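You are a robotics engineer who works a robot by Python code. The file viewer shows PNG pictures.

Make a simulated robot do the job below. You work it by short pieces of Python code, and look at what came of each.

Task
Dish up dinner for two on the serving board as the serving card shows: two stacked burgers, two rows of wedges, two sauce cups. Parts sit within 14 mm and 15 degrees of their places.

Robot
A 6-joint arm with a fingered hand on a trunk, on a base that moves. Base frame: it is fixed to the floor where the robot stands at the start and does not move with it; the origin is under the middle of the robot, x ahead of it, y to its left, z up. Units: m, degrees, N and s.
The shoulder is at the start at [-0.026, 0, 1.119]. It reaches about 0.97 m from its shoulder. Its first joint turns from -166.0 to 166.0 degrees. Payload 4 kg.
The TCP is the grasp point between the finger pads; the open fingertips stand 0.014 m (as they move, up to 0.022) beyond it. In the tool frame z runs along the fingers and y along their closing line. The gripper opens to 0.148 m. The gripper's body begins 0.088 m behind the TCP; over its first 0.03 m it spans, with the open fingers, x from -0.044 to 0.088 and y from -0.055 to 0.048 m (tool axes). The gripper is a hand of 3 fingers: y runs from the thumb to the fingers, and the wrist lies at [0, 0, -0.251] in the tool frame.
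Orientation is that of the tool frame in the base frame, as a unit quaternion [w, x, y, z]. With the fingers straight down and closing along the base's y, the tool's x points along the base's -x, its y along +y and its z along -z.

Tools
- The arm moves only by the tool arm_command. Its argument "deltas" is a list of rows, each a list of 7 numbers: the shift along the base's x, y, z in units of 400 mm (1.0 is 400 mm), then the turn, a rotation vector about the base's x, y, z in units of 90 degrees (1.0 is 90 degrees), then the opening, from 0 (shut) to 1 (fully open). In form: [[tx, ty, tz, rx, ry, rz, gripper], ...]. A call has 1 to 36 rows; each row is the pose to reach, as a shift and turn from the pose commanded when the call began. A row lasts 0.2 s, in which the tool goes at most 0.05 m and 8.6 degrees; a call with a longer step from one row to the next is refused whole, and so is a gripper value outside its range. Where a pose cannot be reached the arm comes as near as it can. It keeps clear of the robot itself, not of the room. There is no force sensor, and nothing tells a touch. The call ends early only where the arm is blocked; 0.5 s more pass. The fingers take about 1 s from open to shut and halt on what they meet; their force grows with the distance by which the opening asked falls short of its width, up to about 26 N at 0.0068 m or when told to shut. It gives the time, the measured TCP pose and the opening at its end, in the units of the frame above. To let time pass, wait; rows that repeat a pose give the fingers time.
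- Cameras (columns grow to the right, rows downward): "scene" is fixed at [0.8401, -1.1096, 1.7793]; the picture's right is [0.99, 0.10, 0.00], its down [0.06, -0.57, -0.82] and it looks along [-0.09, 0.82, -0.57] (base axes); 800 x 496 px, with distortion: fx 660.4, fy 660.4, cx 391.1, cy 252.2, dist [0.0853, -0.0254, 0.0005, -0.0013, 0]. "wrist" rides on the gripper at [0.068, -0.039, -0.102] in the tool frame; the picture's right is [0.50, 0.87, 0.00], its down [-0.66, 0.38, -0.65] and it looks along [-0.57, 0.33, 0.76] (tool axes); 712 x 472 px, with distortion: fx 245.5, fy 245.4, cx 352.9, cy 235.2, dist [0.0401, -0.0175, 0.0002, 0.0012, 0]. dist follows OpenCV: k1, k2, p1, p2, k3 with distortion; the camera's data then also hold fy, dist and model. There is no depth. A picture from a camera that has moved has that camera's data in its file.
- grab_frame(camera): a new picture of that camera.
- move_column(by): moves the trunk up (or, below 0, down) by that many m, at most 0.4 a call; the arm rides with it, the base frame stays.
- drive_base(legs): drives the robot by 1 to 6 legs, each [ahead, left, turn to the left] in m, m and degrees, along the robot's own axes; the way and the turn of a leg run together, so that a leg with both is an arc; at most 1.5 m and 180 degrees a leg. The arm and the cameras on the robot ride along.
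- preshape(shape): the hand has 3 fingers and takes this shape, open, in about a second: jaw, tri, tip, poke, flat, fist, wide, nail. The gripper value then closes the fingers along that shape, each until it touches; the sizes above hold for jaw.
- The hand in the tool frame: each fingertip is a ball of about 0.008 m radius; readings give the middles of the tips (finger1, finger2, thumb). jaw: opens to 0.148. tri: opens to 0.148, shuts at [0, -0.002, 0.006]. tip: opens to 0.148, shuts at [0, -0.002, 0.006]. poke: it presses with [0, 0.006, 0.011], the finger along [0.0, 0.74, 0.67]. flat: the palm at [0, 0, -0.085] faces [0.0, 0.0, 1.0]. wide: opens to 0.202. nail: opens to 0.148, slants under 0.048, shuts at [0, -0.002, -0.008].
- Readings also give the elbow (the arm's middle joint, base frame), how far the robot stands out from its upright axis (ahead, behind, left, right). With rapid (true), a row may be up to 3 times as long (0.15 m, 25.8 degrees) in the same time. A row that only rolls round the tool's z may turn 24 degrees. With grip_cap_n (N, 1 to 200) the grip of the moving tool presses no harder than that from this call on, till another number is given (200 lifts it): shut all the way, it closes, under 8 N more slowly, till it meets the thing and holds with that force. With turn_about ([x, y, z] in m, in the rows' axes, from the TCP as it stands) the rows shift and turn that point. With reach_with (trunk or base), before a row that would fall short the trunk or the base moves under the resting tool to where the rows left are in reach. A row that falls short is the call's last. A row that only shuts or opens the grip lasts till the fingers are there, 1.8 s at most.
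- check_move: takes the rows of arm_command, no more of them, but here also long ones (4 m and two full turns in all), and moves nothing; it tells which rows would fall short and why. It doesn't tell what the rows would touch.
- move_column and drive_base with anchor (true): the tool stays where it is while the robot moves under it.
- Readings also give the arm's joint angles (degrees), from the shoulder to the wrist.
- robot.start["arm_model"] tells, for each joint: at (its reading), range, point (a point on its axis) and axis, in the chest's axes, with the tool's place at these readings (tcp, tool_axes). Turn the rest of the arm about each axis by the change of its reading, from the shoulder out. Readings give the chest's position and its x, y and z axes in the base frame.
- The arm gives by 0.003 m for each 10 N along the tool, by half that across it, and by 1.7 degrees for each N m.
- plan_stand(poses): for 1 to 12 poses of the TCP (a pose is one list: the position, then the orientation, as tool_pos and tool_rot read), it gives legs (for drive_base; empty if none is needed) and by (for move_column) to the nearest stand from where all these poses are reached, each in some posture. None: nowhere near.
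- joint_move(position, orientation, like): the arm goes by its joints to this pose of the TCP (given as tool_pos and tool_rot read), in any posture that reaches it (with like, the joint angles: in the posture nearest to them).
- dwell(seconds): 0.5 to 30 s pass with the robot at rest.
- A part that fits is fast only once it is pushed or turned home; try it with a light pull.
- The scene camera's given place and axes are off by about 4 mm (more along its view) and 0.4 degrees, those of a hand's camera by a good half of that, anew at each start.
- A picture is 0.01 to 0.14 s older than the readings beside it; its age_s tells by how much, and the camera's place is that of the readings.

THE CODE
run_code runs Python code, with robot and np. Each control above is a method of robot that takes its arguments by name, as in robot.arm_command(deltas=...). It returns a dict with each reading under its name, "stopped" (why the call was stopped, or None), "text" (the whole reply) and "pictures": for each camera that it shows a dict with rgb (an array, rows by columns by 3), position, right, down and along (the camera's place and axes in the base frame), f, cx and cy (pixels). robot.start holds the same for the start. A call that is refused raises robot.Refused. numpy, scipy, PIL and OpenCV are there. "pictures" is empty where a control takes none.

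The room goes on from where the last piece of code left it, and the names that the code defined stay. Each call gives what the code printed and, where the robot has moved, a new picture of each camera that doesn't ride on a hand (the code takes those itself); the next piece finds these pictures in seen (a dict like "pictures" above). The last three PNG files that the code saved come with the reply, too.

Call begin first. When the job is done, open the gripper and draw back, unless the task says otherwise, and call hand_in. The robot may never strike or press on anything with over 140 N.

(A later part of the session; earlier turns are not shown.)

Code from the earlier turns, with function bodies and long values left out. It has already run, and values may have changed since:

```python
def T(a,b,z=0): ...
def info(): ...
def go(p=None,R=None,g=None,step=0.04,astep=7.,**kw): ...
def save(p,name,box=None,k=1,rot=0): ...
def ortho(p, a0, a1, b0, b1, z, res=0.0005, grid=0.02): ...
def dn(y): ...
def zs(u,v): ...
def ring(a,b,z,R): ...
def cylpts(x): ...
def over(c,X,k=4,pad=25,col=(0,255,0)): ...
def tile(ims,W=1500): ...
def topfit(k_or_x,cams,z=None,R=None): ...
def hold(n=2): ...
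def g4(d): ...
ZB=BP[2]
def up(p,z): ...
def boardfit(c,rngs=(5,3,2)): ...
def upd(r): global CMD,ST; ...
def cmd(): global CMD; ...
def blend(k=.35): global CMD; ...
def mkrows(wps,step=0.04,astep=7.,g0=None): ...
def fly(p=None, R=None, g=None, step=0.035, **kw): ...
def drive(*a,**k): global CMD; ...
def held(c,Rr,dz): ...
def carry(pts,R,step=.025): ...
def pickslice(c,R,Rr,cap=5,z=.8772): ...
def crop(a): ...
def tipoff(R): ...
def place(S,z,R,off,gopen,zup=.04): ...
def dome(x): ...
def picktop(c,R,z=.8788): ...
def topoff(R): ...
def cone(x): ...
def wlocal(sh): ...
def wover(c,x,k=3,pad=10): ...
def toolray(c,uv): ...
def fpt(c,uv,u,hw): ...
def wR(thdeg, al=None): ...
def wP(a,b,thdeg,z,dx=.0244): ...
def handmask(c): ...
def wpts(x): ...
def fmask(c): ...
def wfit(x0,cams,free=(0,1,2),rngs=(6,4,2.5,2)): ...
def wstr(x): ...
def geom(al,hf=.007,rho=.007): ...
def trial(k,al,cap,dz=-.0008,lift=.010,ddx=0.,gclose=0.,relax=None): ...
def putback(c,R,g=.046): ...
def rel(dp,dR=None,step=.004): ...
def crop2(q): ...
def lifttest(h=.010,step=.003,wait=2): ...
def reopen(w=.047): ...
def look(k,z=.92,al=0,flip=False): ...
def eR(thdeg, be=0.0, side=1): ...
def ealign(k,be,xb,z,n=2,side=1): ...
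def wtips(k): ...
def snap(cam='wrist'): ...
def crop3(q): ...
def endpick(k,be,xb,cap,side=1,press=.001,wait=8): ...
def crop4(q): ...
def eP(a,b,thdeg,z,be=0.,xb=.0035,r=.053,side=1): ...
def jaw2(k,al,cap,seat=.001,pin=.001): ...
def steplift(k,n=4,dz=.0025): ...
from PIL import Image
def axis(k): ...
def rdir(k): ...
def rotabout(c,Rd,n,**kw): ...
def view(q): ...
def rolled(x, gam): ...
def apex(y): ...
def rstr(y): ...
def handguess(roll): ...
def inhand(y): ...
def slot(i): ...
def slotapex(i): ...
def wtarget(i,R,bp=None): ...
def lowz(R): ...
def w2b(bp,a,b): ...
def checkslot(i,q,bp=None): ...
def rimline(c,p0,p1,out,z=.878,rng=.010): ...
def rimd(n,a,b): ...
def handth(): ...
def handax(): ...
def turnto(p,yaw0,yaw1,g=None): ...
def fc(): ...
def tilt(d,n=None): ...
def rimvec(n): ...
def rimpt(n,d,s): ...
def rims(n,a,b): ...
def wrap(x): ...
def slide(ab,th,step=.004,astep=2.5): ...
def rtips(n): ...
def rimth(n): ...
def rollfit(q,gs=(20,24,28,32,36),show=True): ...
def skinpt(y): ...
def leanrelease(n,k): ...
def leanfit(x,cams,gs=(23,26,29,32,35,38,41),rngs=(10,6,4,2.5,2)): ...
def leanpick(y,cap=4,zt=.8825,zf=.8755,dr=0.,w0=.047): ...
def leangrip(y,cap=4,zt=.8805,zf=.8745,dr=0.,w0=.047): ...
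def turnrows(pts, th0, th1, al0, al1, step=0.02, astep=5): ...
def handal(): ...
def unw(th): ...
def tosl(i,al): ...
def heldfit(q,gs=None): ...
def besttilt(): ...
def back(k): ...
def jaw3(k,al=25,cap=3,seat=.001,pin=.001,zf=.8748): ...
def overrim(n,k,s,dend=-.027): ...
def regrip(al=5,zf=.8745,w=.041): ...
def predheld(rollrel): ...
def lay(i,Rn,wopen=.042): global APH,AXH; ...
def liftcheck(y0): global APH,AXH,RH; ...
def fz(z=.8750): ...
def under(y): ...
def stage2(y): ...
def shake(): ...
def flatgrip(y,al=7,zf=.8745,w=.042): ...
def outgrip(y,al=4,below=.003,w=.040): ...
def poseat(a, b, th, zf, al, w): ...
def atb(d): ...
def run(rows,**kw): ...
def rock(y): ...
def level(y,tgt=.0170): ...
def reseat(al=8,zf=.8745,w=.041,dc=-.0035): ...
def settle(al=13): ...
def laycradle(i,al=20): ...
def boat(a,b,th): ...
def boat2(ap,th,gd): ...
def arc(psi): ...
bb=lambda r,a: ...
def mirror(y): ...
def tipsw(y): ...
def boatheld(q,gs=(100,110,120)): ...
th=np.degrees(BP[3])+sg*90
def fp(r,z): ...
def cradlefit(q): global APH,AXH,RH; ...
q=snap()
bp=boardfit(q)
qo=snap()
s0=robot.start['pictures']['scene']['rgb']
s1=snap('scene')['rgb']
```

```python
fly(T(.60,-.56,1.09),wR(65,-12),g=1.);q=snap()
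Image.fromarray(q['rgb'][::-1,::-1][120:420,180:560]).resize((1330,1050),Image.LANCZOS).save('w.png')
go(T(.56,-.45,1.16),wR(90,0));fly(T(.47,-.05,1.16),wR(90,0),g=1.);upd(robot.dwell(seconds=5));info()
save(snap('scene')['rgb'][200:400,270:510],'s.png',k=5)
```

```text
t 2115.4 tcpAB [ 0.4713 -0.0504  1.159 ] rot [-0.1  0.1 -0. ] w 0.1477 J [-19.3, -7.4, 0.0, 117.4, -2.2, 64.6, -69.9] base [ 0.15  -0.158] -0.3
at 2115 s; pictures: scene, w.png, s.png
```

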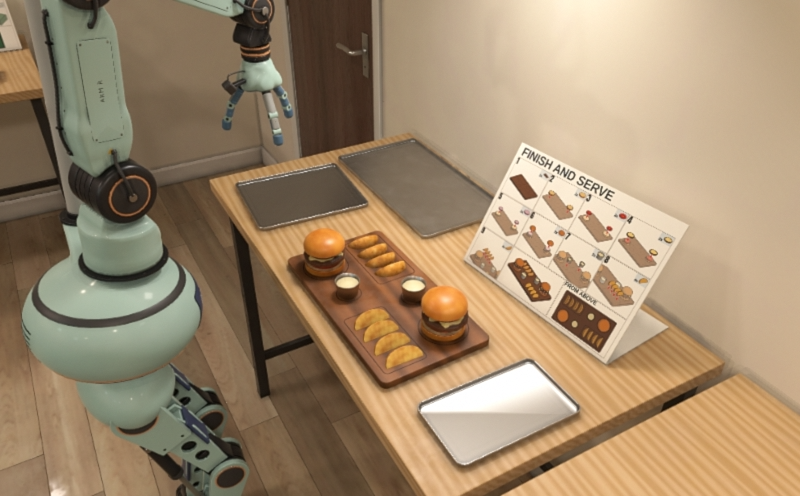

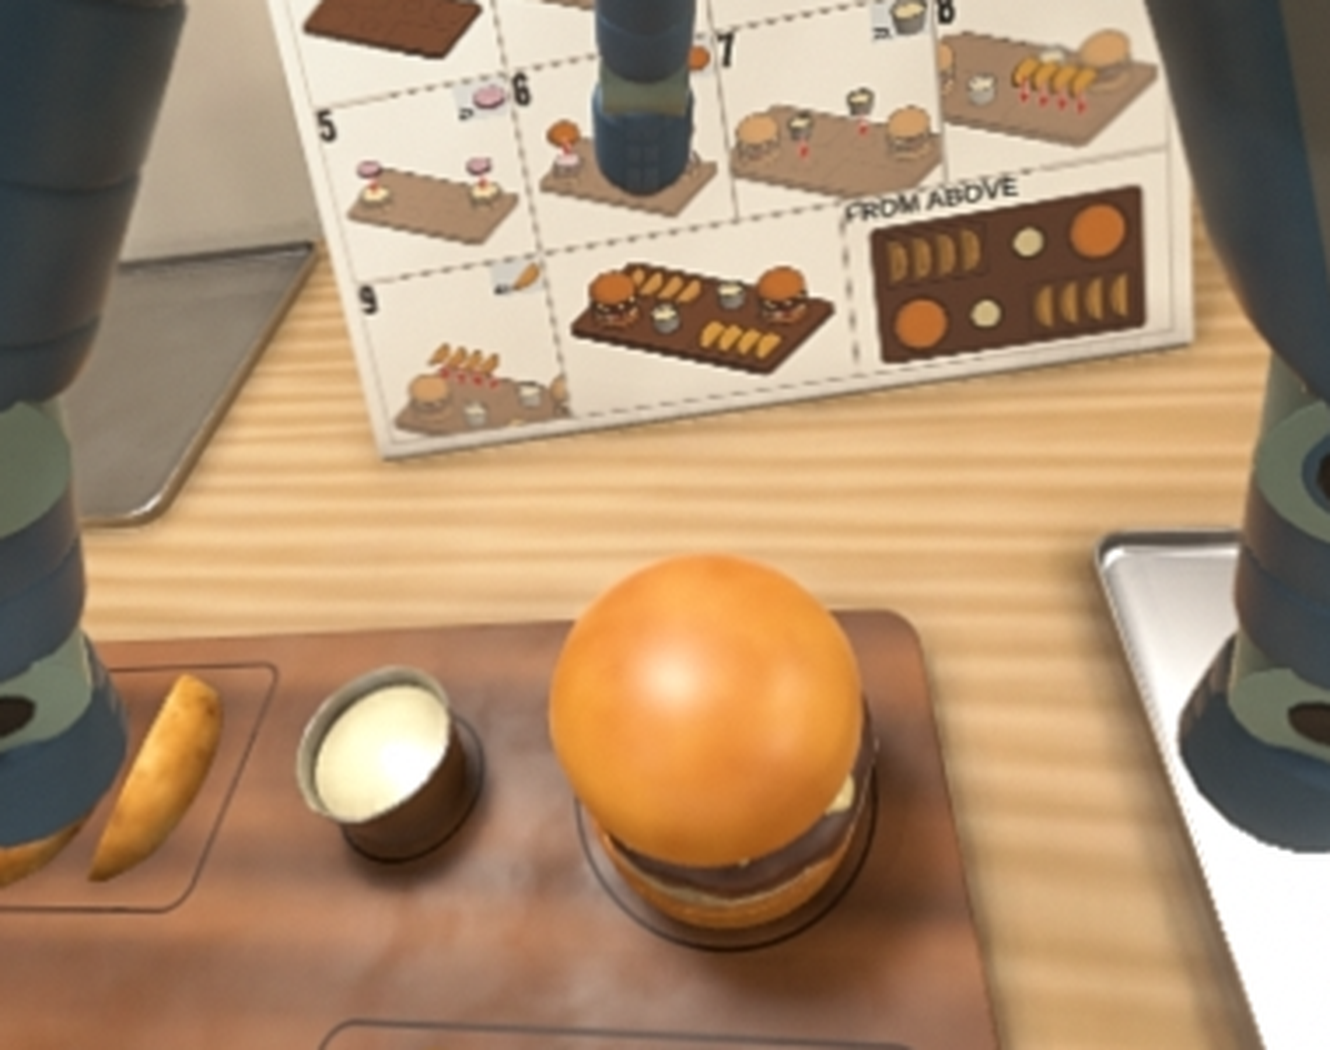

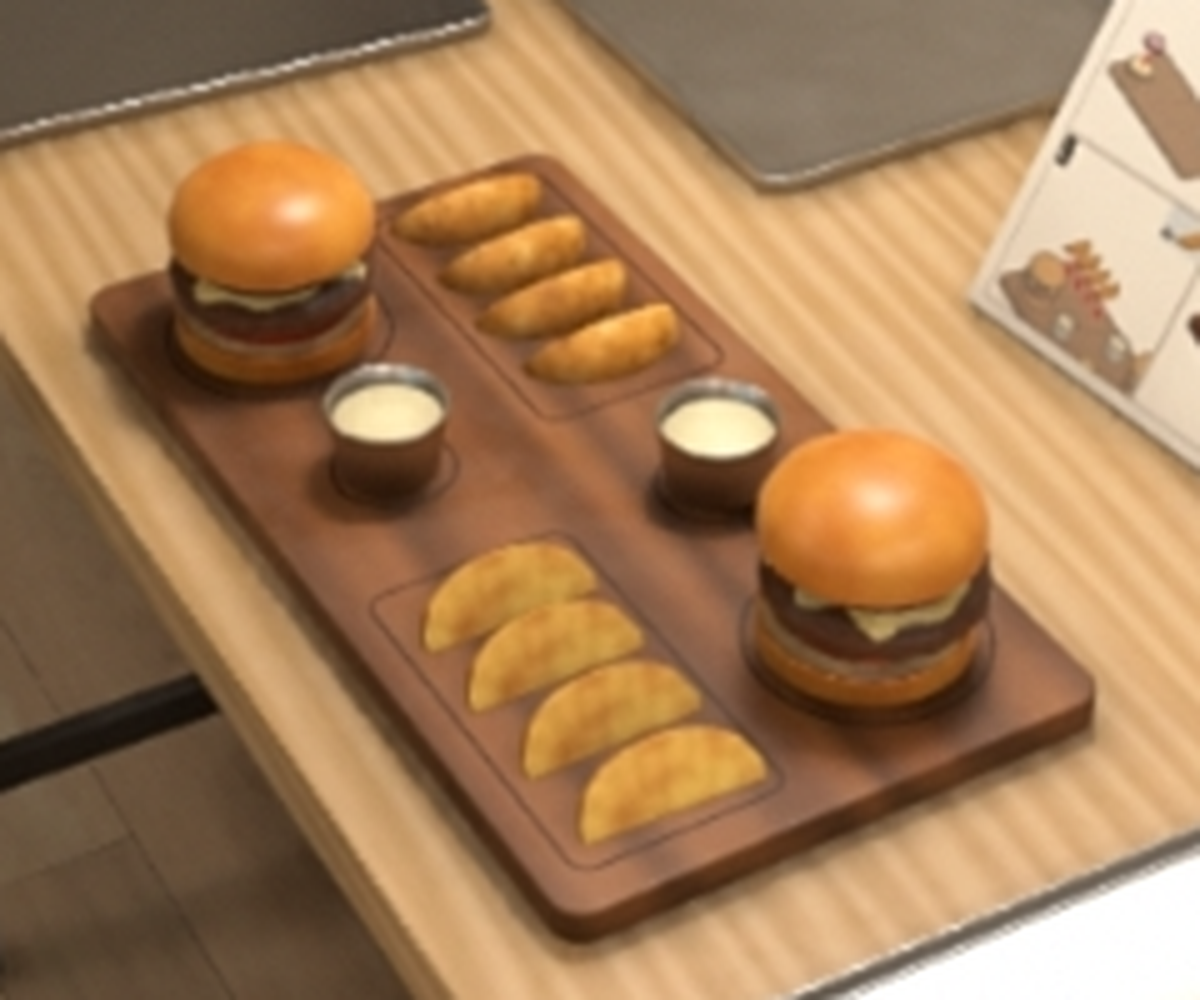

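Request:
hand_in()

```text
Handed in.
```

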